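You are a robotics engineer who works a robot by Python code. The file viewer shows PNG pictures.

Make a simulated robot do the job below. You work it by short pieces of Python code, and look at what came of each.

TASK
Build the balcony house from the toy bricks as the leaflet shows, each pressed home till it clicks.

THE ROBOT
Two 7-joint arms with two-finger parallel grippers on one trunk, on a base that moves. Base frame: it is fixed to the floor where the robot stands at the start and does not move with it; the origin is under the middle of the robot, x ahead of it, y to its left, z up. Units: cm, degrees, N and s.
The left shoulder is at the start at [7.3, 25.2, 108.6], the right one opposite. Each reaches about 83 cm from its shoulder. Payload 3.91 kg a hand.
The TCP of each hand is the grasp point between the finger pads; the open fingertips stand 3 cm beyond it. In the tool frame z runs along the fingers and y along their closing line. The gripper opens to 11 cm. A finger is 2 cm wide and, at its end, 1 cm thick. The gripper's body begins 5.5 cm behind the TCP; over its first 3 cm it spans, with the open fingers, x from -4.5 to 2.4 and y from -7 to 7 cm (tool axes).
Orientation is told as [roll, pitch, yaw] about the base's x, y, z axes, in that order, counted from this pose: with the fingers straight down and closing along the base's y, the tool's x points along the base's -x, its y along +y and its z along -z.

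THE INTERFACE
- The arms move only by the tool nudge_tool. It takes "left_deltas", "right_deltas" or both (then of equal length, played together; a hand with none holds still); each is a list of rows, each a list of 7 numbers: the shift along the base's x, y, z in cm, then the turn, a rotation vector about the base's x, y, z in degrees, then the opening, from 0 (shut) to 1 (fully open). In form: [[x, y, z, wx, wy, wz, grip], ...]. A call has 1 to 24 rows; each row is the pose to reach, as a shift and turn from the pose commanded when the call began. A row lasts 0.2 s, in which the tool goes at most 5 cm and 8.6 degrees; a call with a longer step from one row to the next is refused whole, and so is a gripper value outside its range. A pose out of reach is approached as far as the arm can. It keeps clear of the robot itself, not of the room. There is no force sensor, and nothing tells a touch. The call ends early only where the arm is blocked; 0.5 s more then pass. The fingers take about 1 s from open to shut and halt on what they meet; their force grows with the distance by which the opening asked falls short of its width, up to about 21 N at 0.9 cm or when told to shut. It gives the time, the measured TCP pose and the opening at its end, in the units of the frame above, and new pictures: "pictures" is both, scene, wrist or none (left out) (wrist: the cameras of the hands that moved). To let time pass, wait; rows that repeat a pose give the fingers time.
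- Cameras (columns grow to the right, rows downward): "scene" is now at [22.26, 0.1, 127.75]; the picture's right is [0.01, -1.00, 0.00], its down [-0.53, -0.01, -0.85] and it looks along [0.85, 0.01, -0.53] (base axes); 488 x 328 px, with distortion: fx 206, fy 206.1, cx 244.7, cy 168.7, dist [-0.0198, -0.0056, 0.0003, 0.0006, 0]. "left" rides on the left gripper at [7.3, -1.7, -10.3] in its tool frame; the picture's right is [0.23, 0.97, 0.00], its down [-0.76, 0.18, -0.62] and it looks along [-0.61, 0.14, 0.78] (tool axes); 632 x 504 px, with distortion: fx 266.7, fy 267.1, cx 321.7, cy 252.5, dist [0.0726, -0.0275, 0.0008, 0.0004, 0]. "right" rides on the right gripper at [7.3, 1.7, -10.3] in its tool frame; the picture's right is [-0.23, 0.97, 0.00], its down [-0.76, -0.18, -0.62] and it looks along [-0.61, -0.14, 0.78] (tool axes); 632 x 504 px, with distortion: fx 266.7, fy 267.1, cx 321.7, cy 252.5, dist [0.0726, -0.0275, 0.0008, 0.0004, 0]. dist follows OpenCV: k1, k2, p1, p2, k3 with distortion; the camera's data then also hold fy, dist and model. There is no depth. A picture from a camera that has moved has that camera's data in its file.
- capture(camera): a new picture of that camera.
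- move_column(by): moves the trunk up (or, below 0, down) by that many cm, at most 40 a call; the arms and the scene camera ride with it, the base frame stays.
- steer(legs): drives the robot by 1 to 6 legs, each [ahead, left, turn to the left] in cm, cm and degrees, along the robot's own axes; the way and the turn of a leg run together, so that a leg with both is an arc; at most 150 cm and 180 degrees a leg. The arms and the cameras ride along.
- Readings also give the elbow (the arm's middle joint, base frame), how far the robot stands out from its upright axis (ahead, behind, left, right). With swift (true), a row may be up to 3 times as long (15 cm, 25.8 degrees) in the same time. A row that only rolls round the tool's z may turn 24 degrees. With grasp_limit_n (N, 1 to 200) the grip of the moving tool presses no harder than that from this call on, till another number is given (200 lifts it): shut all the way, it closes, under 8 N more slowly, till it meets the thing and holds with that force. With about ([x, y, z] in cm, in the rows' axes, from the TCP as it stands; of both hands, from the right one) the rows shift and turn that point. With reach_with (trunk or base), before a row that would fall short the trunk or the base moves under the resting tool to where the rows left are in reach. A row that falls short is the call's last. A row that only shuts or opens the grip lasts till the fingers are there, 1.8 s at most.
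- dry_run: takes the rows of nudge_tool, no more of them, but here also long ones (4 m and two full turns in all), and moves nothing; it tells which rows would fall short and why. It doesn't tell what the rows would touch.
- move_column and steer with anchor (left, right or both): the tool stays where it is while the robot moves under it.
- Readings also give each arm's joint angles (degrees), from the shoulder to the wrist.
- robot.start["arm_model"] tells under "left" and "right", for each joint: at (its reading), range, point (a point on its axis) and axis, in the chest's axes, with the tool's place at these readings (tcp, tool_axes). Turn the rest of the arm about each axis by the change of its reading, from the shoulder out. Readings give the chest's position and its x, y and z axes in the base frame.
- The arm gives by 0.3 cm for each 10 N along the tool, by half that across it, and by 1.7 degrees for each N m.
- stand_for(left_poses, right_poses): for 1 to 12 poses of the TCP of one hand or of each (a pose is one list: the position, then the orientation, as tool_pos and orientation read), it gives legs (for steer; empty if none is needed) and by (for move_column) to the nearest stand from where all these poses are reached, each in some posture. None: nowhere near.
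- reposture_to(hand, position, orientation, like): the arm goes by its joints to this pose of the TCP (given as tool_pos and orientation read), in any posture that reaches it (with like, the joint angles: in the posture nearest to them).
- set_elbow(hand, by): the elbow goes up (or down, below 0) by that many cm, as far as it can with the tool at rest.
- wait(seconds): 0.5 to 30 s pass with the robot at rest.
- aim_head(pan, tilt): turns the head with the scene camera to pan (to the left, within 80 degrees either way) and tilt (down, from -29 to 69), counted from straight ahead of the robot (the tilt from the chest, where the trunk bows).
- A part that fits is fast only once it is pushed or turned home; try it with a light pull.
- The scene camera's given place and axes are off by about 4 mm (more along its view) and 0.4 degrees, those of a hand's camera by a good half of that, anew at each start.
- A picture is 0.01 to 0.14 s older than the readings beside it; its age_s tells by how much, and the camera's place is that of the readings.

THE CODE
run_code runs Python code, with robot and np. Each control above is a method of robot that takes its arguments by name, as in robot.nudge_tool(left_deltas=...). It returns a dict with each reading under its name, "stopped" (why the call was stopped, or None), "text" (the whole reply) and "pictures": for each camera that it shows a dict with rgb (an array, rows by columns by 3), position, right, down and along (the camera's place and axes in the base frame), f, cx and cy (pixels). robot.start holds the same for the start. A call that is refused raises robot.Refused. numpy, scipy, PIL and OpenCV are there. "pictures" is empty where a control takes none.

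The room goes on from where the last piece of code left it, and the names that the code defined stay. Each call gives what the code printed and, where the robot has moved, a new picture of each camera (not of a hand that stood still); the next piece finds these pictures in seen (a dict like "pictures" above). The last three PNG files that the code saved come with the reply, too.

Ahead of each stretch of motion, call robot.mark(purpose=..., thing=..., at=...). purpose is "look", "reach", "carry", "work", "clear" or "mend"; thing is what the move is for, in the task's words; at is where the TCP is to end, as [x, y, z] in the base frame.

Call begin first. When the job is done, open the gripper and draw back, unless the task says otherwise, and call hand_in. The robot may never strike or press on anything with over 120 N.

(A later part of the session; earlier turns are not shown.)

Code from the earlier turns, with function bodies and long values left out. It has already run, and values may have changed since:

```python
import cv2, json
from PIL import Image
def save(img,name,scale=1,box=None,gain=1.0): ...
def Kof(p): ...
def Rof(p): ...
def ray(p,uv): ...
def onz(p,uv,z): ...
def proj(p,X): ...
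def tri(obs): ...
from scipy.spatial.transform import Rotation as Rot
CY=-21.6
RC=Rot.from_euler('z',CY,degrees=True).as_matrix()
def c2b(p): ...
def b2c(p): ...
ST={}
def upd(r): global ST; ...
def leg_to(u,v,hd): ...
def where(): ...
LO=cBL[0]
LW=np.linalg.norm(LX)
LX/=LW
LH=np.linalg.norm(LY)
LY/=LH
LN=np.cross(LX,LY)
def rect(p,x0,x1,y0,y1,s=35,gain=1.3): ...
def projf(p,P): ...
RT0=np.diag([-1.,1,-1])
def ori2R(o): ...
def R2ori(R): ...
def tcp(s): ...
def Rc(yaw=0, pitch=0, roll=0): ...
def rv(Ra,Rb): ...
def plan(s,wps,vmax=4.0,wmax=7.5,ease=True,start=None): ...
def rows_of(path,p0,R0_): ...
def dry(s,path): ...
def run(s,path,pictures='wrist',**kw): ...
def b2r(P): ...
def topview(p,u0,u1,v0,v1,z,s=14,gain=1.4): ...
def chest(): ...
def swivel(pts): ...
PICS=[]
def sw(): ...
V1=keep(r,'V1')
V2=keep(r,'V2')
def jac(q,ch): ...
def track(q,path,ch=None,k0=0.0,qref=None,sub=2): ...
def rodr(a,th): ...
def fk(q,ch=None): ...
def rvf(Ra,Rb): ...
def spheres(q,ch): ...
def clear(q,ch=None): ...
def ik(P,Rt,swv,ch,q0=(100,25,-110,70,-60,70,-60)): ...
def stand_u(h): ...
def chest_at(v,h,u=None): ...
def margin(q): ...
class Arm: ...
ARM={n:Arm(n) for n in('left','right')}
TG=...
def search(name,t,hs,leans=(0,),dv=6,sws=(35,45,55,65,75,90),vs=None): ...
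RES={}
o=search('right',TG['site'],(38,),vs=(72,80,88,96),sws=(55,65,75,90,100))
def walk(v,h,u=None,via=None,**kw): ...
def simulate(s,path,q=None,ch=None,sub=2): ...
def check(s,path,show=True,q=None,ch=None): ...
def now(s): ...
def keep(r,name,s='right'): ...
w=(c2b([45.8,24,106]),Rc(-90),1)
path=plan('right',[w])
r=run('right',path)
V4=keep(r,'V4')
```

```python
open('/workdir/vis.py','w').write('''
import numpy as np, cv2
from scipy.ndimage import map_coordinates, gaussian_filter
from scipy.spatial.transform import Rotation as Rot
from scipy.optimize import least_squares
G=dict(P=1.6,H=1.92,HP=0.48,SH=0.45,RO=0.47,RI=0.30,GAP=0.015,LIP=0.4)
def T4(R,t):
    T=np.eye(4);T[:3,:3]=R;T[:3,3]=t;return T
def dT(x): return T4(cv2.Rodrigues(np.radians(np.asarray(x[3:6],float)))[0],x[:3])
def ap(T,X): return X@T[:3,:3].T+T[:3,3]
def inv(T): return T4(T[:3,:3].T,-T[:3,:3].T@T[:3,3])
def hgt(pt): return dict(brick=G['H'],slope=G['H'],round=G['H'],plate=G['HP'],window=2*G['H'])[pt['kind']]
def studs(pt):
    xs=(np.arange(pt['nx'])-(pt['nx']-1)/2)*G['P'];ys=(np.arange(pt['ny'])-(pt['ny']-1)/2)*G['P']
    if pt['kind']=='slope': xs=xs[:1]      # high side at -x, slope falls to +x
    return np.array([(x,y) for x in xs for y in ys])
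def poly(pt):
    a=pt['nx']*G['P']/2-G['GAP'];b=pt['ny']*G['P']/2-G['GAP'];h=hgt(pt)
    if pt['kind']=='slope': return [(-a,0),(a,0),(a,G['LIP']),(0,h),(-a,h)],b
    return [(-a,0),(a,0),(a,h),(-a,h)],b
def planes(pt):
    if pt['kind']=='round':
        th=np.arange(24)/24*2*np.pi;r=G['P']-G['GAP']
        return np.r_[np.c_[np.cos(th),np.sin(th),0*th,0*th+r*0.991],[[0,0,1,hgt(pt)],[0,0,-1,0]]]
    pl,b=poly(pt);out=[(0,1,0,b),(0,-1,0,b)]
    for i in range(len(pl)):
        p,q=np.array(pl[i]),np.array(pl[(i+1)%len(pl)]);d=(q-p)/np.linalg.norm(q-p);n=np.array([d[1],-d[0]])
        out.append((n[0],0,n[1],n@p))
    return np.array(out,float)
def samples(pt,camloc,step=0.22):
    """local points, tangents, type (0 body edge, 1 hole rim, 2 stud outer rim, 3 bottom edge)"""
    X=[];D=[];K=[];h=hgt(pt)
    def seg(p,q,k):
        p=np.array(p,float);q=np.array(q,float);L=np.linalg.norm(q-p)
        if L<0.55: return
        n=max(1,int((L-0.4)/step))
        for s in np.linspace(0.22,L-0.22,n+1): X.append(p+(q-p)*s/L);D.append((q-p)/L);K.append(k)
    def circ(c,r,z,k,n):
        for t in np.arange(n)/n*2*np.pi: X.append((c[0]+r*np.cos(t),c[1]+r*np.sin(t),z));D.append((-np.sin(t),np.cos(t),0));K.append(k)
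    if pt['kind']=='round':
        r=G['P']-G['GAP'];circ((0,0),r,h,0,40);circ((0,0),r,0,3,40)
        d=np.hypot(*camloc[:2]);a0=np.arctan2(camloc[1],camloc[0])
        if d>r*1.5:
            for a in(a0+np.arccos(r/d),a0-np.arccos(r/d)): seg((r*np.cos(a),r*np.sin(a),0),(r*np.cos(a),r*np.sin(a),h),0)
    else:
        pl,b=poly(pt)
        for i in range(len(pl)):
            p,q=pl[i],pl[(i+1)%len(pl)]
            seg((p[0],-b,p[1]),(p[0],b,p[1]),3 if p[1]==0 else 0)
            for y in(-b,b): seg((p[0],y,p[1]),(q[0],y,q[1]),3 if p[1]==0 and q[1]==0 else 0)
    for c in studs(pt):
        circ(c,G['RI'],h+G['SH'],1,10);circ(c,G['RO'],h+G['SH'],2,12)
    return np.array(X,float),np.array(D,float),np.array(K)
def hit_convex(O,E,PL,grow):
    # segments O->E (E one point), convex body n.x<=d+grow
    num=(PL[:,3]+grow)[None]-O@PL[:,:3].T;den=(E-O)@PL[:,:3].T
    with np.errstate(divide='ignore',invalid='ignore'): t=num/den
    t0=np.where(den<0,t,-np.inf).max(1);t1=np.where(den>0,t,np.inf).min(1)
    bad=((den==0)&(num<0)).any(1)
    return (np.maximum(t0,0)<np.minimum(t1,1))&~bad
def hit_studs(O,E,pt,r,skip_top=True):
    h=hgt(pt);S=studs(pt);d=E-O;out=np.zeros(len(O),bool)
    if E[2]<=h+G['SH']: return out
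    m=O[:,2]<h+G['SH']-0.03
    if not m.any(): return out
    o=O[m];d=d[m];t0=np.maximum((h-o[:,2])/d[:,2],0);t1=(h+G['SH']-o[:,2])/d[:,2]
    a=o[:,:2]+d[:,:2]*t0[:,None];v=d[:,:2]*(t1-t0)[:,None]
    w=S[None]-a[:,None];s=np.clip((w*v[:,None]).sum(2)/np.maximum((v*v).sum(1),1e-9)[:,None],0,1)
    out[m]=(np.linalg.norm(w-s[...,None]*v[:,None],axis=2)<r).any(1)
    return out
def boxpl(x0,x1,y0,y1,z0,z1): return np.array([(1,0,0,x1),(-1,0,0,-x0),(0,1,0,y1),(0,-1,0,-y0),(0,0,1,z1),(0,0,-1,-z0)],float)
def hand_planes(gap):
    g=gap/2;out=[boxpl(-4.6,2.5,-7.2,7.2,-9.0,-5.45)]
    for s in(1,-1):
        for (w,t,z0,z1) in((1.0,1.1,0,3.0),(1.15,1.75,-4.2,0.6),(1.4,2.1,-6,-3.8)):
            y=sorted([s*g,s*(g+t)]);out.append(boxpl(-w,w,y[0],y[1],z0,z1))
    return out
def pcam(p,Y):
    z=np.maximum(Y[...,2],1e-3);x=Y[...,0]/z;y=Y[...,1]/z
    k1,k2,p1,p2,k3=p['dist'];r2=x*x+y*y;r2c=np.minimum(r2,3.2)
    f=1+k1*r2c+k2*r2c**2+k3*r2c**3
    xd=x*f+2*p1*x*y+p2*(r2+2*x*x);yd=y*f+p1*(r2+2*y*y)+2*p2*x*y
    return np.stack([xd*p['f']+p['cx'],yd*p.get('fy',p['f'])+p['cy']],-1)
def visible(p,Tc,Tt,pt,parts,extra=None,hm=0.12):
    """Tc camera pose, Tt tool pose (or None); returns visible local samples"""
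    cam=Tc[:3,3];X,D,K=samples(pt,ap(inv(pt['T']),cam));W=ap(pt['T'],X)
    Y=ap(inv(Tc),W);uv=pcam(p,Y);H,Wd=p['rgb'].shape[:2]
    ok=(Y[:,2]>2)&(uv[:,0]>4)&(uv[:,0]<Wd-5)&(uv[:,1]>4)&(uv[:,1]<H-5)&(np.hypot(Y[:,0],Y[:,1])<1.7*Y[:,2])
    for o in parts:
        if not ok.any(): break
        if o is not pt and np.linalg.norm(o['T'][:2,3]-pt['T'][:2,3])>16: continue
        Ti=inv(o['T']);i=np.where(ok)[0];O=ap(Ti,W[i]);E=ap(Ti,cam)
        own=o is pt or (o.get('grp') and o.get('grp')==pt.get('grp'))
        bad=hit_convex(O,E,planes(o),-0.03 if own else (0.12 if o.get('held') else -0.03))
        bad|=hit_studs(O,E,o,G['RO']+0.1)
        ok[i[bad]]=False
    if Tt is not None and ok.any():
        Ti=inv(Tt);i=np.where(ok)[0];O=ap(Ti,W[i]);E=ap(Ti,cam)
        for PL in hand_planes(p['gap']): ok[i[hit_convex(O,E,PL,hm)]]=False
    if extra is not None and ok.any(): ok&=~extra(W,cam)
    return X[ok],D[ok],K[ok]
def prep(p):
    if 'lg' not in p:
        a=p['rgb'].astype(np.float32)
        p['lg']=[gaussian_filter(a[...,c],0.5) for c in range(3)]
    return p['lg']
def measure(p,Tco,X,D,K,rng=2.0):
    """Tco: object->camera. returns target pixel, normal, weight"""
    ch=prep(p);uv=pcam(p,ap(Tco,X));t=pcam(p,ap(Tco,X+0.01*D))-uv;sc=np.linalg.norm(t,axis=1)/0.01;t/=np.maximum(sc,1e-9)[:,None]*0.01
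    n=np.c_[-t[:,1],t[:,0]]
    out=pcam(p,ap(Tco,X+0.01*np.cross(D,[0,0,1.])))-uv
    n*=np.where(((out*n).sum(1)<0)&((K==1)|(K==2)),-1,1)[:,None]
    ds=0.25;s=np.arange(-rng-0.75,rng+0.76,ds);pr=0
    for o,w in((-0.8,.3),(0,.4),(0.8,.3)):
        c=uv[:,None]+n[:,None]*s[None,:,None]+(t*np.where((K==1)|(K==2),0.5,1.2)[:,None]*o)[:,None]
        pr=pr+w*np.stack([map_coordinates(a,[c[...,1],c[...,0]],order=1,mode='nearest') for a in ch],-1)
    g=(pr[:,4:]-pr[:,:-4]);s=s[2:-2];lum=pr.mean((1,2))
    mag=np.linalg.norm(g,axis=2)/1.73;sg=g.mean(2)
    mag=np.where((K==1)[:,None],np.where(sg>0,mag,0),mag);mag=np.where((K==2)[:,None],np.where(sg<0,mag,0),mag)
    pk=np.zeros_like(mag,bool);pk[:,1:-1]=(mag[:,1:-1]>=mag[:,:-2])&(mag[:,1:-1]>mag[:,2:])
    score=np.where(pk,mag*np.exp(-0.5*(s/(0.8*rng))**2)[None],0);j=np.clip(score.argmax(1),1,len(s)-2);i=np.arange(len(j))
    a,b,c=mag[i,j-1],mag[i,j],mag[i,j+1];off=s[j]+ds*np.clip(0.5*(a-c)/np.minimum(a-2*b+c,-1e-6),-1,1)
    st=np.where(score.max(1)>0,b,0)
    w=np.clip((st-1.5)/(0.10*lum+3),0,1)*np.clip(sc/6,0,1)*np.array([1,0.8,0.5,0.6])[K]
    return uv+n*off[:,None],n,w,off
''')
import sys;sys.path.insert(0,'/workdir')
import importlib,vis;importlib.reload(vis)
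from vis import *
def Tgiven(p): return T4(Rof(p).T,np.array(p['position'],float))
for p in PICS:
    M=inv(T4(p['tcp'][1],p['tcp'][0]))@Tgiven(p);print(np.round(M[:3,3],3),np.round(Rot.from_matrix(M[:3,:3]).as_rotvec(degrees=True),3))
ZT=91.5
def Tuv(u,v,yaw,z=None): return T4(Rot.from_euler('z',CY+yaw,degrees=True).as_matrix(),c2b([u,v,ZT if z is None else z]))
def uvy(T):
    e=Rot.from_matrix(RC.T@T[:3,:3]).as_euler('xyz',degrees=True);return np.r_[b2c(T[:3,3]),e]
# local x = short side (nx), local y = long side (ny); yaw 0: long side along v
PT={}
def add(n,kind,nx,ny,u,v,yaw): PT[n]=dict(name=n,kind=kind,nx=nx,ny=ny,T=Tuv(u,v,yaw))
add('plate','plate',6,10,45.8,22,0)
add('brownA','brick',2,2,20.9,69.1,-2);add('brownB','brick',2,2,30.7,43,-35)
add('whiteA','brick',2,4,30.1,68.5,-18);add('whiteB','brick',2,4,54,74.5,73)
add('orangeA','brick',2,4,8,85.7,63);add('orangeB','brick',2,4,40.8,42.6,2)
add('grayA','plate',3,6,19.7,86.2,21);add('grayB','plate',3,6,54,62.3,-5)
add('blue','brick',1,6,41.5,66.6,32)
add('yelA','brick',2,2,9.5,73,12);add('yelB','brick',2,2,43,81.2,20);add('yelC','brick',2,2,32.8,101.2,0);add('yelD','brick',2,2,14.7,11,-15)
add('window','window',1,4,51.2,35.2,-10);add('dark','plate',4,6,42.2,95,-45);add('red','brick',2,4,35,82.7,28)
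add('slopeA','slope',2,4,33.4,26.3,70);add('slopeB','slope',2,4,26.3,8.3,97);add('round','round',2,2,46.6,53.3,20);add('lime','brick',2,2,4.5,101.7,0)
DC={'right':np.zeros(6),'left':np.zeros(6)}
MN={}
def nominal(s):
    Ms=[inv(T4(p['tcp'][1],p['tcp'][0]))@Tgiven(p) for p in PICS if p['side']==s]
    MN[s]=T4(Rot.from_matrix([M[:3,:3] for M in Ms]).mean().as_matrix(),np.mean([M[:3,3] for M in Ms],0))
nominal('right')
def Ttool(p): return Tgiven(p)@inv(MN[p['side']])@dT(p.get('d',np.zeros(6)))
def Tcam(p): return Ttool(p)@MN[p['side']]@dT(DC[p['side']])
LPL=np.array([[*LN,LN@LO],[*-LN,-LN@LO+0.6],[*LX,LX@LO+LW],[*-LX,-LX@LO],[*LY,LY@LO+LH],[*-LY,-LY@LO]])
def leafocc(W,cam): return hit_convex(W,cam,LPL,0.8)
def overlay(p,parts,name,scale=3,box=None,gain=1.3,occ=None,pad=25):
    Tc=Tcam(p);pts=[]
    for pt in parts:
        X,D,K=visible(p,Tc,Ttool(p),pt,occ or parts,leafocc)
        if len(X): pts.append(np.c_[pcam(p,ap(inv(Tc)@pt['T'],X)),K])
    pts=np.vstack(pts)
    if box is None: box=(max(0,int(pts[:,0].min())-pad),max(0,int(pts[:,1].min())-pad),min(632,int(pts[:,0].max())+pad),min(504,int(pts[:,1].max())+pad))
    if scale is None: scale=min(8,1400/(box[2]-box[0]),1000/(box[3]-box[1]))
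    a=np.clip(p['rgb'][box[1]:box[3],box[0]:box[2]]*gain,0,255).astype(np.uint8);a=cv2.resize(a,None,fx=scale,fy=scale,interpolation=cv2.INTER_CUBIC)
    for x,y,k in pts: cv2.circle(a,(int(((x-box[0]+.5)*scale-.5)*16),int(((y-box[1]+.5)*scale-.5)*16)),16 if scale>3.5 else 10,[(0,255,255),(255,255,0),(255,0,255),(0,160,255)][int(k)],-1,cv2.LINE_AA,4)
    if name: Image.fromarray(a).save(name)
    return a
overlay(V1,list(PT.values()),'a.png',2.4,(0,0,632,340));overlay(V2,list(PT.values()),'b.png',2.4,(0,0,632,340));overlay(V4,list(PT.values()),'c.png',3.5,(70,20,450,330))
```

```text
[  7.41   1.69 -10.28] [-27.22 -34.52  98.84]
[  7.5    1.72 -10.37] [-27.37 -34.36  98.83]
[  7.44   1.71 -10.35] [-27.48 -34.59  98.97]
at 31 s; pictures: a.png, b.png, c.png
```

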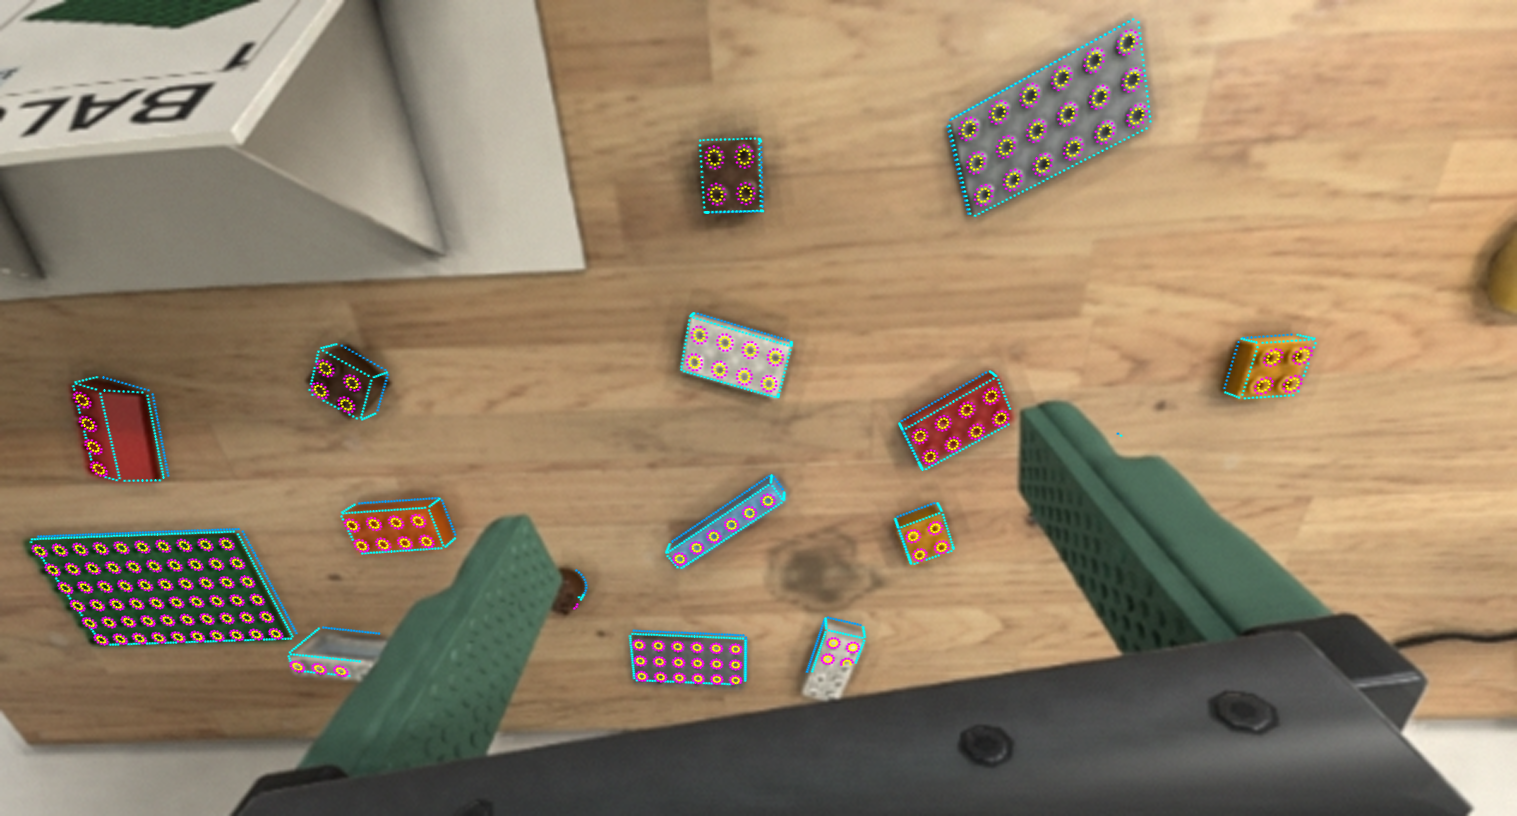

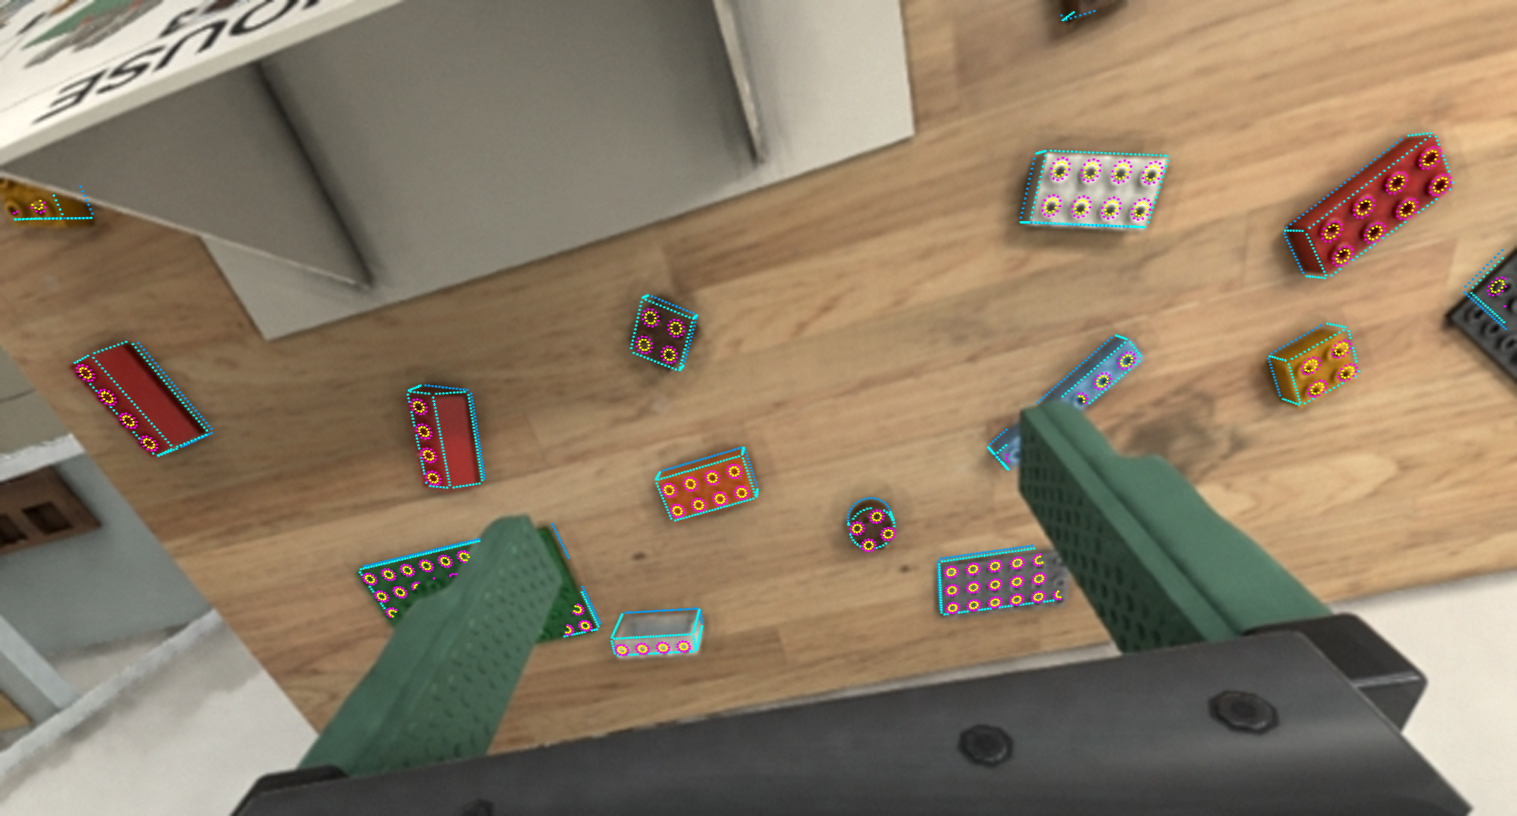

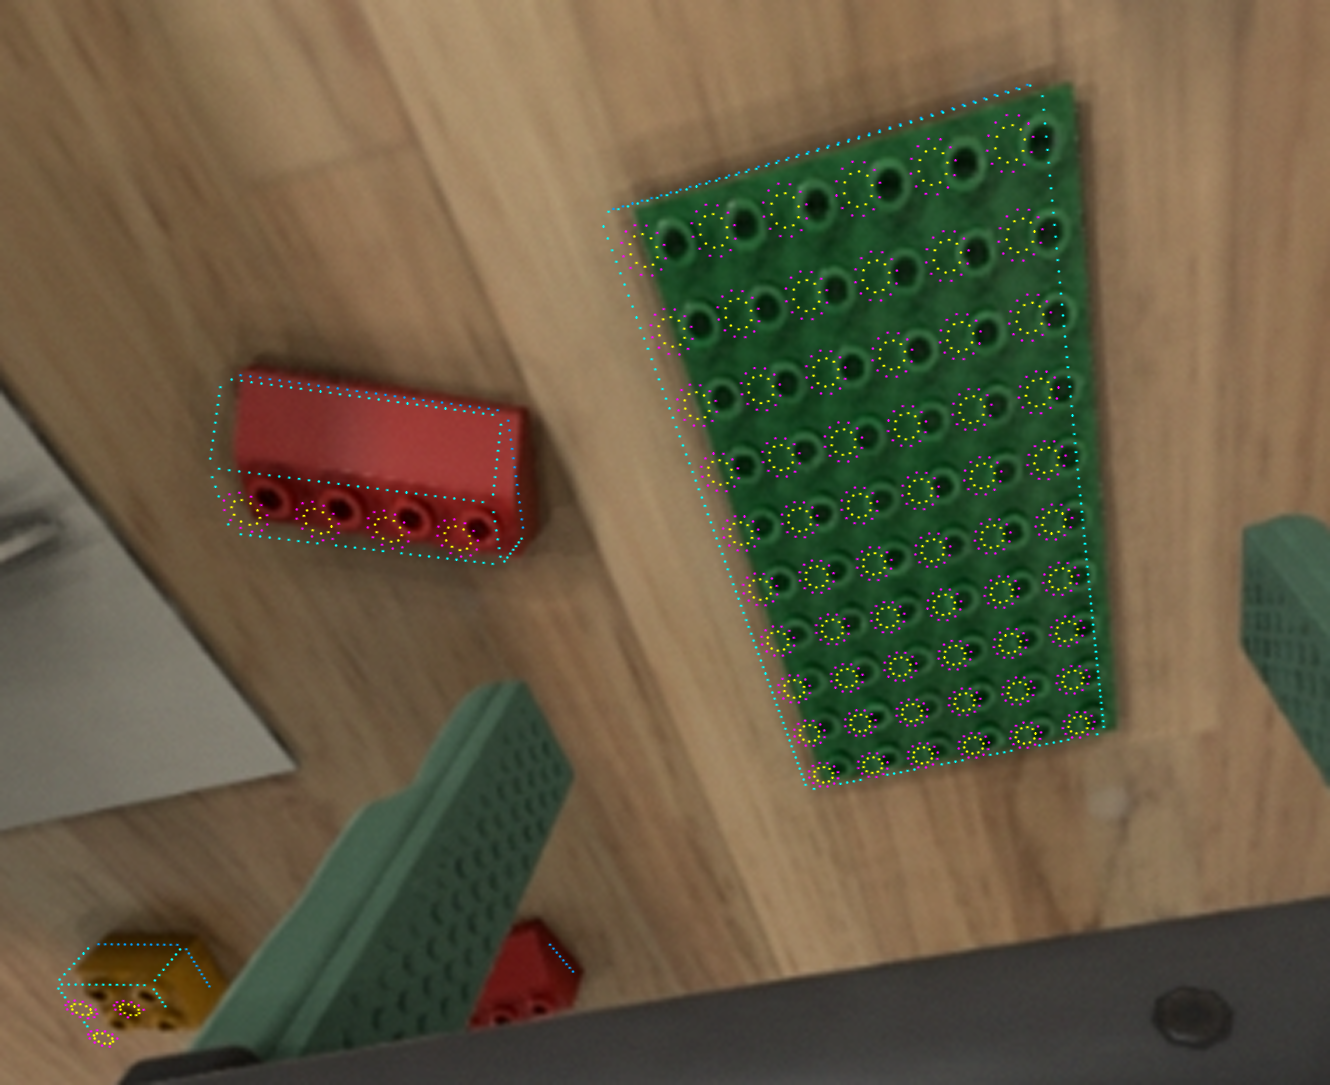

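```python
open('/workdir/vis2.py','w').write('''
from vis import *
def coarse(p,Tc,Tt,grp,occ,extra,R=0.8,A=6,st=0.08,sa=1.5,frame=None,Ry=None):
    """shift/turn a rigid group in the plane of `frame` for the best edge score; returns 4x4 to left-multiply"""
    F=grp[0]['T'] if frame is None else frame
    ch=prep(p)
    if 'gx' not in p:
        b=[gaussian_filter(c,0.7) for c in ch];nm=gaussian_filter(sum(b)/3,4)*0.1+4
        p['gx']=np.stack([np.gradient(c,axis=1)/nm for c in b],-1);p['gy']=np.stack([np.gradient(c,axis=0)/nm for c in b],-1)
    Xs=[];Ds=[];Ks=[]
    for pt in grp:
        X,D,K=visible(p,Tc,Tt,pt,occ,extra);M=inv(F)@pt['T']
        if len(X): Xs.append(ap(M,X));Ds.append(D@M[:3,:3].T);Ks.append(K)
    if not Xs: return np.eye(4),0
    X=np.vstack(Xs);D=np.vstack(Ds);K=np.concatenate(Ks);m=K!=2;X,D,K=X[m],D[m],K[m]
    if len(X)<8: return np.eye(4),0
    if len(X)>350:
        i=np.random.RandomState(0).choice(len(X),350,replace=False);X,D,K=X[i],D[i],K[i]
    Tf=inv(Tc)@F;g=np.arange(-R,R+1e-6,st);gy=g if Ry is None else np.arange(-Ry,Ry+1e-6,st);GX,GY=np.meshgrid(g,gy);sh=np.c_[GX.ravel(),GY.ravel(),0*GX.ravel()]
    best=(-1,None);H,W=p['rgb'].shape[:2]
    for a in np.arange(-A,A+1e-6,sa):
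        Ta=dT([0,0,0,0,0,a]);Xa=ap(Ta,X);Da=D@Ta[:3,:3].T
        u0=pcam(p,ap(Tf,Xa));t=pcam(p,ap(Tf,Xa+0.01*Da))-u0;t/=np.maximum(np.linalg.norm(t,axis=1),1e-9)[:,None];n=np.c_[-t[:,1],t[:,0]]
        out=pcam(p,ap(Tf,Xa+0.01*np.cross(Da,[0,0,1.])))-u0;n*=np.where((out*n).sum(1)<0,-1,1)[:,None]
        uv=pcam(p,ap(Tf,Xa[None]+sh[:,None]));ix=np.clip(np.round(uv[...,0]).astype(int),0,W-1);iy=np.clip(np.round(uv[...,1]).astype(int),0,H-1)
        gg=p['gx'][iy,ix]*n[None,:,0:1]+p['gy'][iy,ix]*n[None,:,1:2]
        s=np.where(K[None]==1,gg.mean(2),np.linalg.norm(gg,axis=2)/1.73);s=np.clip(s,-1,1).mean(1)
        j=s.argmax()
        if s[j]>best[0]: best=(s[j],dT([*sh[j],0,0,a]))
    return F@best[1]@inv(F),best[0]
def refine(p,Tc,Tt,grp,occ,extra,sig,frame=None,rngs=(2.5,1.5,1.2),prior=None,pxs=1.0):
    """sig: prior std (x,y,z,rx,ry,rz) in `frame` around `prior` frame pose; moves grp in place. returns info"""
    F=(grp[0]['T'] if frame is None else frame).copy();F0=F.copy() if prior is None else prior
    loc=[inv(F)@pt['T'] for pt in grp];sig=np.array(sig,float);Ti=inv(Tc)
    E=inv(F0)@F;x=np.r_[E[:3,3],Rot.from_matrix(E[:3,:3]).as_rotvec(degrees=True)];info=None
    for rng in rngs:
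        Xs=[];Ts=[];Ns=[];Ws=[];Is=[]
        for k,(pt,M) in enumerate(zip(grp,loc)):
            X,D,K=visible(p,Tc,Tt,pt,occ,extra)
            if len(X)==0: continue
            t,n,w,off=measure(p,Ti@pt['T'],X,D,K,rng);Xs.append(ap(M,X));Ts.append(t);Ns.append(n);Ws.append(w);Is.append(np.full(len(X),k))
        if not Xs: return None
        X=np.vstack(Xs);t=np.vstack(Ts);n=np.vstack(Ns);w=np.concatenate(Ws);I=np.concatenate(Is)
        f=lambda x:((pcam(p,ap(Ti@F0@dT(x),X))-t)*n).sum(1)
        for it in range(5):
            r=f(x);J=np.stack([(f(x+e*1e-3)-r)/1e-3 for e in np.eye(6)],1)
            ww=w/(1+(r/(0.35*rng))**2)/pxs**2
            Hh=J.T@(J*ww[:,None])+np.diag(1/sig**2);x=x-np.linalg.solve(Hh,J.T@(ww*r)+x/sig**2)
        F=F0@dT(x)
        for pt,M in zip(grp,loc): pt['T']=F@M
        r=f(x);info=dict(x=x,n=len(X),good=float(np.mean((w>0.15)&(np.abs(r)<0.7))),rms=float(np.sqrt((w*np.minimum(r*r,1.5**2)).sum()/max(w.sum(),1e-9))),sd=np.sqrt(np.diag(np.linalg.inv(Hh))),F=F,H=Hh)
    return info
''')
import vis2;importlib.reload(vis2)
from vis2 import *
import copy
def cp(pt): return dict(pt,T=pt['T'].copy())
PT['dark']['T']=Tuv(42.2,95,-48)
def perview(p,names,R=0.8,A=6):
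    out={};Tc=Tcam(p);Tt=Ttool(p)
    for n in names:
        pt=cp(PT[n]);X,D,K=visible(p,Tc,Tt,pt,[pt],leafocc)
        Xa,_,_=visible(p,Tc,None,pt,[pt])
        if len(X)<50 or len(X)<0.5*len(Xa): continue
        M,s=coarse(p,Tc,Tt,[pt],[pt],leafocc,R,A);pt['T']=M@pt['T']
        i=refine(p,Tc,Tt,[pt],[pt],leafocc,[1,1,.001,.01,.01,10])
        if i and i['good']>0.35: out[n]=(pt,i)
    return out
for p in PICS:
    p['obs']={}
    for n,(pt,i) in perview(p,list(PT)).items():
        print(p['name'],n,uvy(pt['T'])[[0,1,5]],i['n'],'good %.2f rms %.2f'%(i['good'],i['rms']))
        p['obs'][n]=inv(Tcam(p))@pt['T']
```

```text
V1 plate [45.82 22.01 -0.4 ] 1607 good 0.40 rms 0.51
V1 brownA [20.92 69.08  4.39] 188 good 0.45 rms 0.59
V1 brownB [ 30.71  42.99 -53.95] 181 good 0.71 rms 0.41
V1 whiteA [ 30.14  68.49 -18.21] 305 good 0.61 rms 0.47
V1 whiteB [54.49 74.26 70.28] 160 good 0.55 rms 0.38
V1 orangeB [40.83 42.59  2.31] 313 good 0.68 rms 0.43
V1 grayA [19.67 86.32 21.24] 582 good 0.68 rms 0.55
V1 grayB [54.46 62.12 -5.96] 539 good 0.44 rms 0.53
V1 blue [41.41 66.77 32.06] 297 good 0.58 rms 0.43
V1 yelB [43.08 81.1  22.05] 173 good 0.75 rms 0.48
V1 yelC [ 32.86 100.93  -0.89] 181 good 0.72 rms 0.51
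V1 window [51.39 35.11 -3.33] 140 good 0.56 rms 0.62
V1 red [34.83 82.74 25.94] 313 good 0.64 rms 0.52
V1 slopeA [33.48 25.76 67.08] 231 good 0.54 rms 0.68
V2 brownB [ 30.75  43.06 -54.1 ] 188 good 0.70 rms 0.46
V2 whiteA [ 30.22  68.45 -18.35] 321 good 0.80 rms 0.44
V2 orangeB [40.85 42.69  1.94] 320 good 0.57 rms 0.55
V2 grayB [54.06 61.79 -6.47] 496 good 0.39 rms 0.60
V2 blue [41.48 66.7  31.76] 166 good 0.75 rms 0.47
V2 yelB [43.17 81.04 21.52] 181 good 0.80 rms 0.43
V2 window [ 51.55  35.25 -10.22] 226 good 0.62 rms 0.56
V2 dark [ 42.54  94.86 -47.15] 87 good 0.40 rms 0.57
V2 red [34.91 82.69 25.41] 312 good 0.75 rms 0.53
V2 slopeA [33.5  25.97 68.05] 243 good 0.59 rms 0.61
V2 slopeB [26.3   7.79 96.86] 232 good 0.57 rms 0.65
V2 round [46.76 53.3  18.32] 143 good 0.46 rms 0.51
V4 plate [46.37 21.97 -0.74] 1570 good 0.67 rms 0.60
V4 yelD [ 15.77  11.44 -14.83] 120 good 0.69 rms 0.43
V4 slopeA [34.02 26.4  69.81] 248 good 0.57 rms 0.64
at 31 s; pictures: none, as the robot has not moved
```

```python
GK=['H','HP','SH','RI','RO','GAP','LIP']
def geoderiv(pt,X,D,K):
    h=hgt(pt);J=np.zeros((len(X),3,7));top=np.clip(X[:,2]/h,0,1)
    if pt['kind']=='plate': J[:,2,1]=top
    elif pt['kind']=='slope':
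        f=np.where(X[:,0]>1e-6,np.clip(X[:,0]/(G['P']-G['GAP']),0,1),0);nz=X[:,2]>1e-6
        J[:,2,0]=top*(1-f);J[:,2,6]=f*nz
    else: J[:,2,0]=top*(2 if pt['kind']=='window' else 1)
    st=(K==1)|(K==2);J[st,2,2]=1;rad=np.cross(D,[0,0,1.])
    J[K==1,:,3]=rad[K==1];J[K==2,:,4]=rad[K==2]
    if pt['kind']!='round':
        a=pt['nx']*G['P']/2-G['GAP'];b=pt['ny']*G['P']/2-G['GAP']
        J[:,0,5]=-np.sign(X[:,0])*(np.abs(np.abs(X[:,0])-a)<1e-6)*~st;J[:,1,5]=-np.sign(X[:,1])*(np.abs(np.abs(X[:,1])-b)<1e-6)*~st
    return J
def bundle(pics,iters=4,geo=(.05,.15,.1,.05,.05,.05,.2),rng=1.5,dsig=(.05,.07),zsig=1.0,verbose=True):
    """pics have p['obs'][key]=object->camera start pose; OBJ[key] part on the table"""
    global ZT
    keys=sorted({k for p in pics for k in p['obs']});sides=['right','left']
    nk=len(keys);o_g=13;o_k=20;o_p=o_k+3*nk;N=o_p+6*len(pics)
    for it in range(iters):
        Hh=np.zeros((N,N));b=np.zeros(N);stat=[]
        for ip,p in enumerate(pics):
            s=p['side'];Tc=Tcam(p);Tt=Ttool(p);Mc=MN[s]@dT(DC[s])
            for k,Tco in p['obs'].items():
                pt=OBJ[k]
                if it>0: Tco=inv(Tc)@pt['T']
                tmp=dict(pt,T=Tc@Tco);X,D,K=visible(p,Tc,Tt,tmp,[tmp],leafocc)
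                if len(X)<10: continue
                t,n,w,off=measure(p,Tco,X,D,K,rng)
                w=w/(1+(off/(0.4*rng))**2)*min(1,150/len(X))**0.5*0.25
                f=lambda T,X=X:((pcam(p,ap(T,X))-t)*n).sum(1)
                T0=inv(Tc)@pt['T'];r=f(T0);J=[];idx=[];e=1e-3
                for j in range(6):
                    d=np.eye(6)[j]*e;J.append((f(inv(dT(d))@T0)-r)/e);idx.append(6*sides.index(s)+j)
                J.append((f(T0@dT([0,0,e,0,0,0]))-r)/e);idx.append(12)
                Jg=geoderiv(pt,X,D,K)
                for j in range(7): J.append((f(T0,X+Jg[:,:,j]*e)-r)/e);idx.append(o_g+j)
                for m,j in enumerate((0,1,5)): J.append((f(T0@dT(np.eye(6)[j]*e))-r)/e);idx.append(o_k+3*keys.index(k)+m)
                for j in range(6): J.append((f(inv(Tt@dT(np.eye(6)[j]*e)@Mc)@pt['T'])-r)/e);idx.append(o_p+6*ip+j)
                J=np.array(J).T;Hh[np.ix_(idx,idx)]+=J.T@(J*w[:,None]);b[idx]+=J.T@(w*r);stat.append(((w*r*r).sum(),w.sum()))
        sig=np.r_[[.25]*3,[.25]*3,[.25]*3,[.25]*3,zsig,geo,np.tile([3,3,20],nk),np.tile([dsig[0]]*3+[dsig[1]]*3,len(pics))]
        cur=np.r_[DC['right'],DC['left'],0,[G[k]-G0[k] for k in GK],np.zeros(3*nk),np.concatenate([p.get('d',np.zeros(6)) for p in pics])]
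        Hh+=np.diag(1/sig**2);dx=-np.linalg.solve(Hh,b+cur/sig**2)
        DC['right']=DC['right']+dx[:6];DC['left']=DC['left']+dx[6:12];ZT+=dx[12]
        for j,k in enumerate(GK): G[k]+=dx[o_g+j]
        for j,k in enumerate(keys):
            d=dx[o_k+3*j:o_k+3*j+3];OBJ[k]['T']=OBJ[k]['T']@dT([d[0],d[1],0,0,0,d[2]])
        for pt in OBJ.values():
            if not pt.get('off'): pt['T'][2,3]=ZT
        for ip,p in enumerate(pics): p['d']=p.get('d',np.zeros(6))+dx[o_p+6*ip:o_p+6*ip+6]
        stat=np.array(stat)
    sd=np.sqrt(np.diag(np.linalg.inv(Hh)))
    for p in pics:
        for k in p['obs']: p['obs'][k]=inv(Tcam(p))@OBJ[k]['T']
    if verbose:
        print('rms %.2f ZT %.3f+-%.3f'%(np.sqrt(stat[:,0].sum()/stat[:,1].sum()),ZT,sd[12]),{k:round(G[k],3) for k in GK})
        for j,s in enumerate(sides): print(' ',s,DC[s],'sd',sd[6*j:6*j+6])
        print('  d rms',np.sqrt(np.mean([p['d']**2 for p in pics],0)))
G0=dict(G);OBJ=PT
for n in('brownB','window','round','slopeB','whiteB','brownA'):
    p=V2 if n in V2['obs'] else V1;PT[n]['T']=Tcam(p)@p['obs'][n]
del V2['obs']['dark'],V1['obs']['window']
bundle(PICS,5)
for n in PT: print(n,uvy(PT[n]['T'])[[0,1,5]],end='; ')
overlay(V1,list(PT.values()),'a.png',2.4,(0,0,632,340));overlay(V4,list(PT.values()),'c.png',4.5,(120,30,410,260))
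```

```text
rms 0.33 ZT 91.443+-0.258 {'H': np.float64(1.907), 'HP': np.float64(0.268), 'SH': np.float64(0.445), 'RI': np.float64(0.247), 'RO': np.float64(0.485), 'GAP': np.float64(0.037), 'LIP': np.float64(0.664)}
  right [-0.03  0.19  0.13 -0.15  0.21 -0.09] sd [0.12 0.17 0.21 0.17 0.12 0.17]
  left [0. 0. 0. 0. 0. 0.] sd [0.25 0.25 0.25 0.25 0.25 0.25]
  d rms [0.   0.01 0.02 0.01 0.01 0.02]
plate [46.32 21.59 -0.52]; brownA [21.26 69.14  5.36]; brownB [ 31.14  43.06 -54.02]; whiteA [ 30.53  68.54 -18.16]; whiteB [54.9  74.39 70.2 ]; orangeA [ 8.  85.7 63. ]; orangeB [41.29 42.67  2.07]; grayA [19.98 86.42 21.51]; grayB [54.56 61.96 -5.78]; blue [41.82 66.84 32.09]; yelA [ 9.5 73.  12. ]; yelB [43.48 81.22 22.2 ]; yelC [ 33.15 101.09  -0.53]; yelD [ 15.64  10.99 -15.27]; window [ 52.02  35.29 -10.64]; dark [ 42.2  95.  -48. ]; red [35.19 82.84 25.91]; slopeA [33.95 26.02 68.75]; slopeB [26.81  7.9  97.25]; round [47.16 53.39 19.33]; lime [  4.5 101.7   0. ];
at 31 s; pictures: a.png, c.png
```

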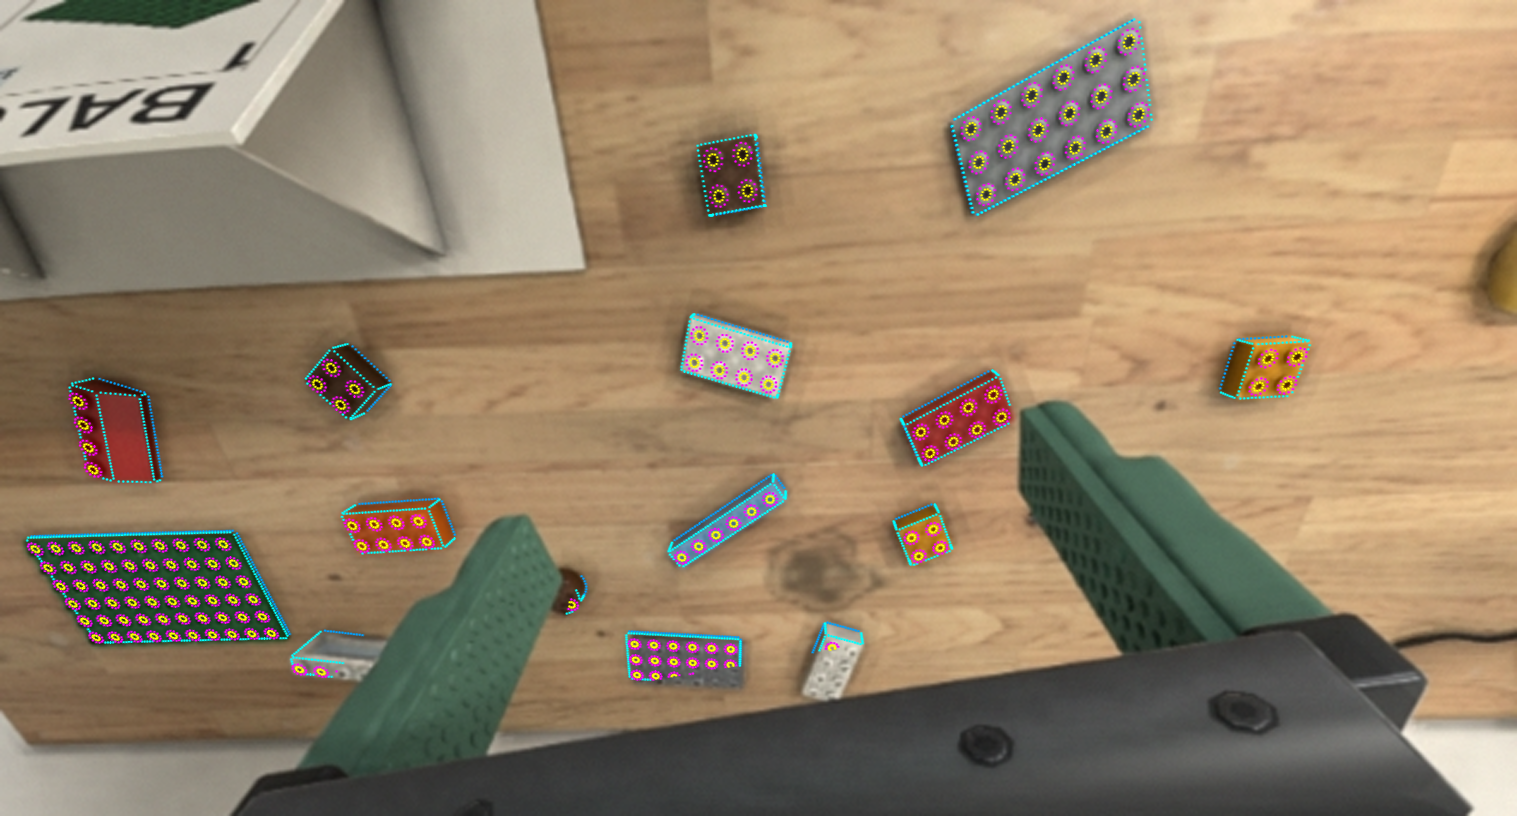

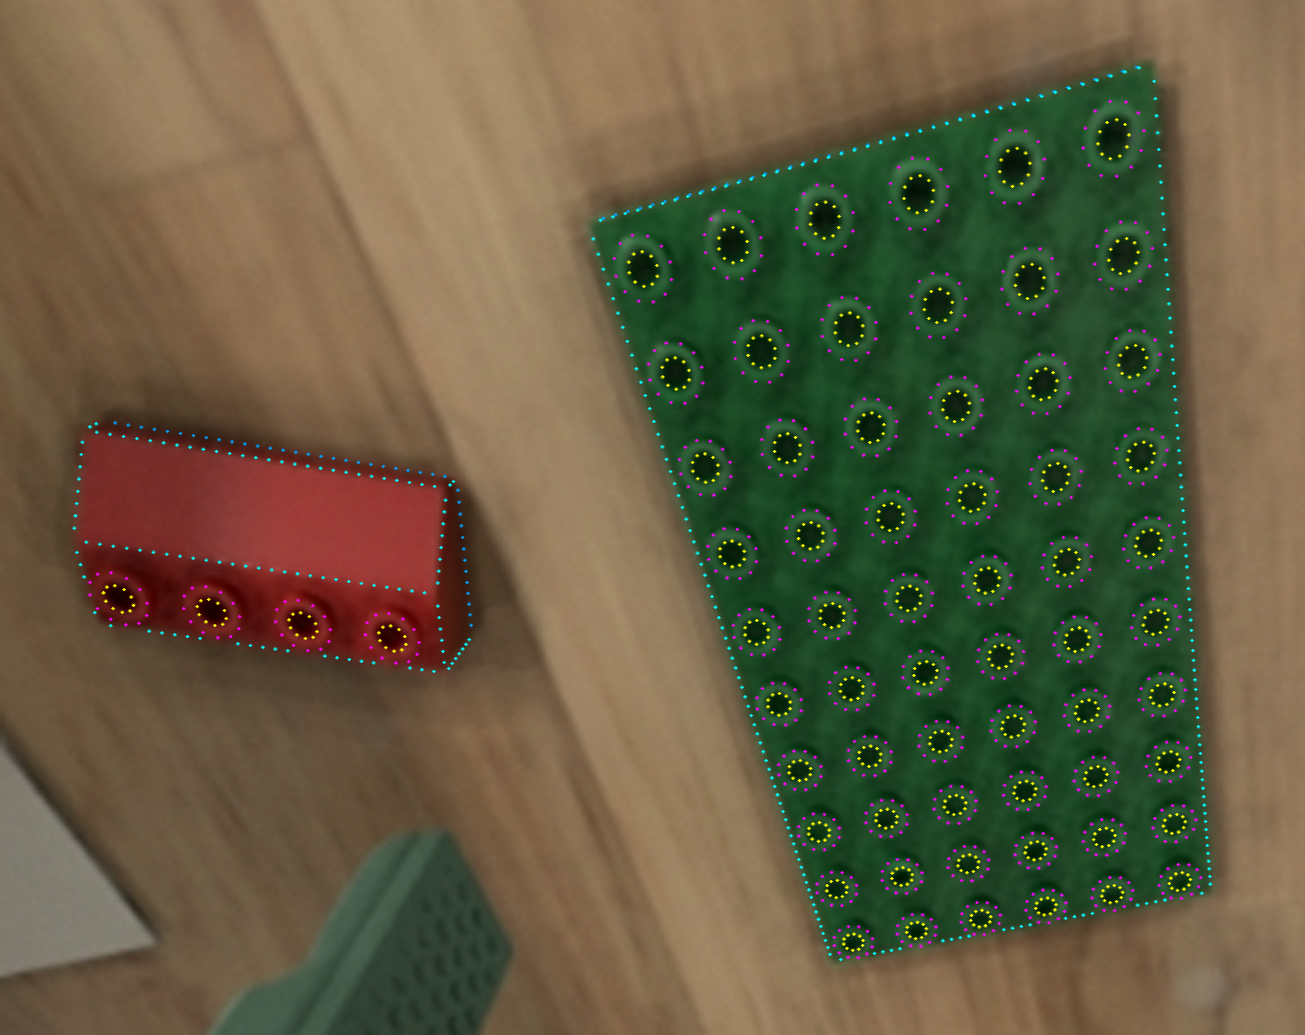

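```python
def line(s,pts,R,g,start=None):
    return [(np.array(p,float),R,g) for p in pts]
e=uvy(PT['plate']['T']);Rg=Rc(-90+e[5])
path=plan('right',[(c2b([e[0],e[1],99]),Rg,1),(c2b([e[0],e[1],95.4]),Rg,1)],vmax=3)
path+=[(c2b([e[0],e[1],z]),Rg,1) for z in(94.8,94.45,94.15)]
check('right',path);t=dry('right',path);print(t)
if 'every row' in t:
    r=run('right',path);now('right');V5=keep(r,'V5')
    print('cam-derived tcp',b2c(Ttool(V5)[:3,3]),'fk',b2c(fk(ST['right_joint angles'])[0]))
    save(V5['rgb'],'a.png',2.4,(0,0,632,340),1.2)
```

```text
rows 8 leaflet 10.3 (row 7) wall 7.2 margin [ 54.  74.  22.  68.  89.  40. 135.] end q [ 104.   51. -125.   70.  -75.   63.  -37.] swivel 62
every row is in reach
t 32.6 right tcp [46.38 21.67 94.06] rpy [  0.    0.1 -90.3] gap 11.0 q [ 103.5   51.1 -123.1   69.9  -75.9   64.   -36.8] swivel 63 leaflet 10.2 wall 7.2
cam-derived tcp [46.44 21.43 94.28] fk [46.33 21.67 94.12]
at 33 s; pictures: scene, right, a.png
```

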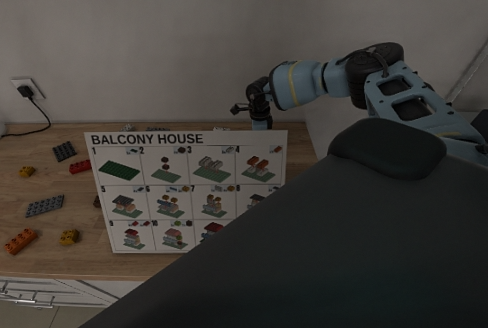

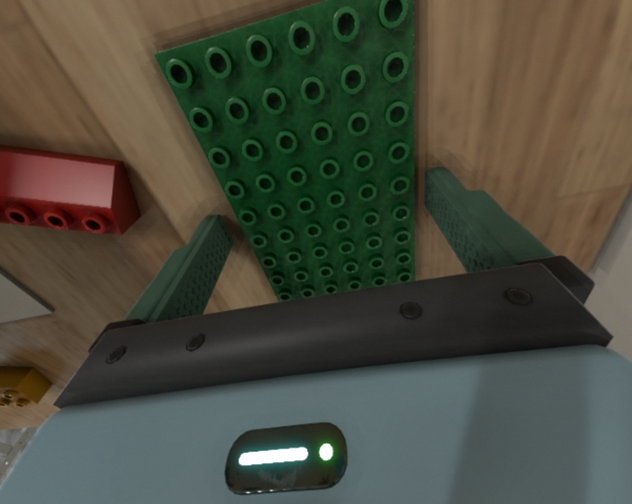

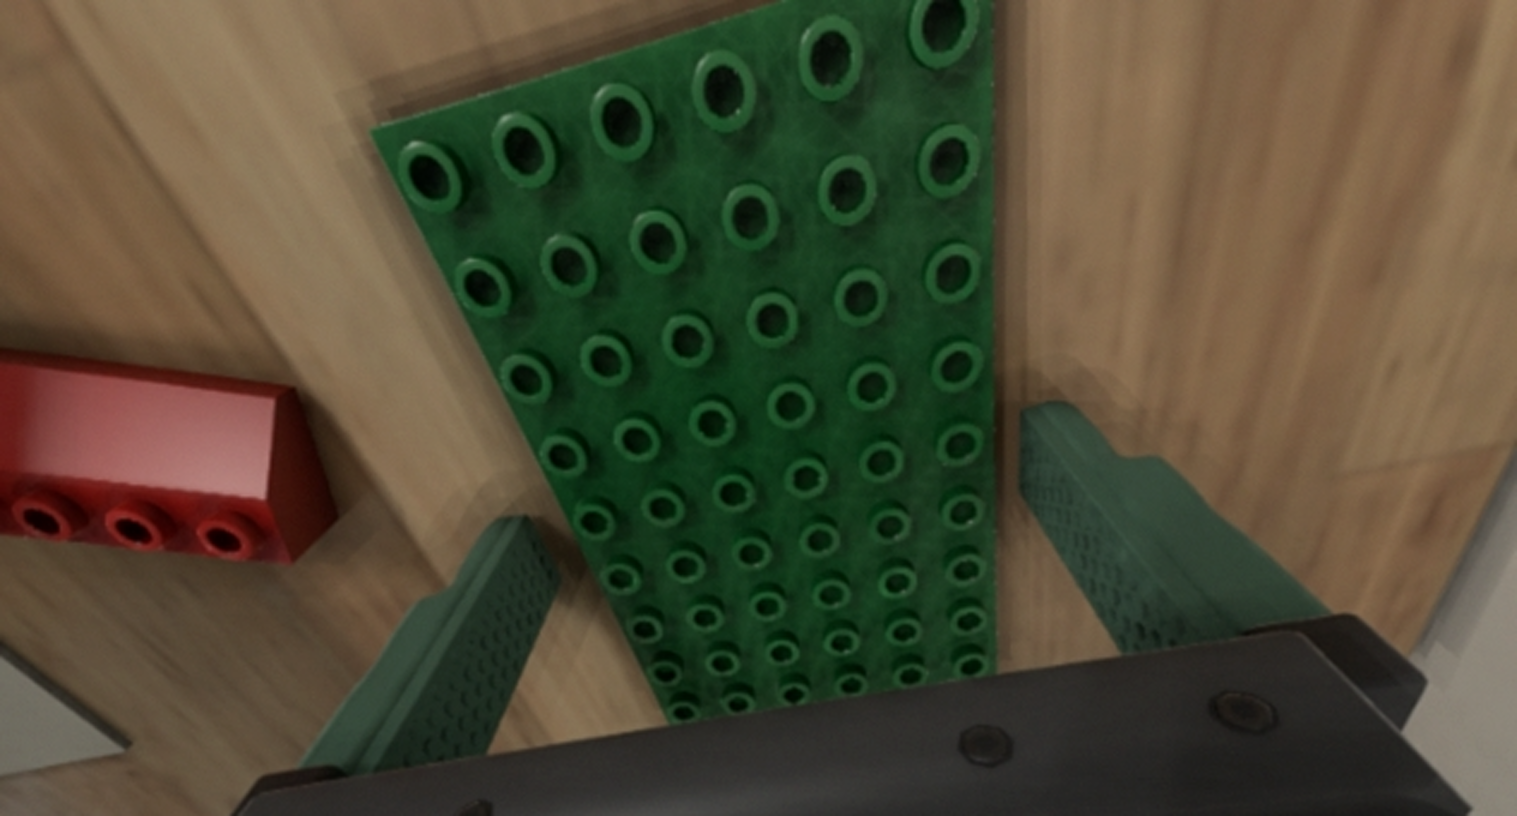

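```python
for i in range(3):
    c=robot.capture(camera='right');p=c['pictures']['right']
    print({k:c[k] for k in c if k.startswith('right_tool') or k.startswith('right_ori')},p['position'],np.round(p['right'],4).tolist(),np.round(p['along'],4).tolist(),p['age_s'])
print(V5['position'],V5['right'].tolist(),V5['along'].tolist(),V5['tcp'][0])
M=inv(T4(V5['tcp'][1],V5['tcp'][0]))@Tgiven(V5);print(M[:3,3],Rot.from_matrix(M[:3,:3]).as_rotvec(degrees=True))
V5['obs']={}
for n,(pt,i) in perview(V5,['plate','slopeA'],R=0.5,A=3).items():
    print(n,uvy(pt['T']),i['good'],i['rms']);V5['obs'][n]=inv(Tcam(V5))@pt['T']
bundle(PICS,4,dsig=(.09,.1))
print([p['d'] for p in PICS])
print('tool by bundle',b2c(Ttool(V5)[:3,3]))
Mc=MN['right']@dT(DC['right'])
a=save(V5['rgb'],'a.png',8,(170,150,500,280),1.3)
a=np.array(Image.open('a.png'))
for sy in(1,-1):
  for P in [(x,sy*5.5,z) for x in(1,-1) for z in(3,2,1,0)]+[(1,sy*6.5,3)]:
    uv=(pcam(V5,ap(inv(Mc),np.array([P],float)))[0]-[170,150]+.5)*8;cv2.circle(a,tuple(uv.astype(int).tolist()),3,(255,0,0),-1)
Image.fromarray(np.vstack([a[:,:1000],a[:,-1000:]])[::1]).resize((1000*3//4,2080*3//4)).save('a.png')
overlay(V5,[PT['plate'],PT['slopeA']],'b.png',3.3,(0,0,460,310))
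```

```text
{} [ 99.14   6.1  104.61] [0.8173, -0.5763, -0.0001] [-0.3586, -0.5085, -0.7829] 0.101
{} [ 99.14   6.1  104.61] [0.8173, -0.5763, -0.0001] [-0.3586, -0.5085, -0.7829] 0.101
{} [ 99.14   6.1  104.61] [0.8173, -0.5763, -0.0001] [-0.3586, -0.5085, -0.7829] 0.101
[ 99.14   6.1  104.61] [0.8173, -0.5763, -0.0001] [-0.3586, -0.5085, -0.7829] [94.8   0.07 94.06]
[  7.23   1.78 -10.54] [-27.4  -34.59  98.9 ]
plate [46.49 21.43 91.44  0.    0.   -0.5 ] 0.5227858985382631 0.6723136385735733
slopeA [34.19 25.86 91.44  0.    0.   69.44] 0.5232558139534884 0.6320991810958522
rms 0.35 ZT 91.314+-0.257 {'H': np.float64(1.89), 'HP': np.float64(0.47), 'SH': np.float64(0.44), 'RI': np.float64(0.265), 'RO': np.float64(0.473), 'GAP': np.float64(0.035), 'LIP': np.float64(0.68)}
  right [-0.06  0.21  0.14 -0.12  0.23 -0.04] sd [0.12 0.17 0.21 0.15 0.14 0.18]
  left [0. 0. 0. 0. 0. 0.] sd [0.25 0.25 0.25 0.25 0.25 0.25]
  d rms [0.05 0.06 0.01 0.02 0.01 0.03]
[array([-0.01, -0.  ,  0.  , -0.03, -0.02, -0.02]), array([-0.01,  0.01, -0.02,  0.01,  0.01, -0.02]), array([-0.08,  0.07,  0.01, -0.01, -0.01, -0.03]), array([ 0.07, -0.09,  0.01,  0.02,  0.01,  0.03])]
tool by bundle [46.35 21.5  94.27]
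at 33 s; pictures: a.png, b.png
```

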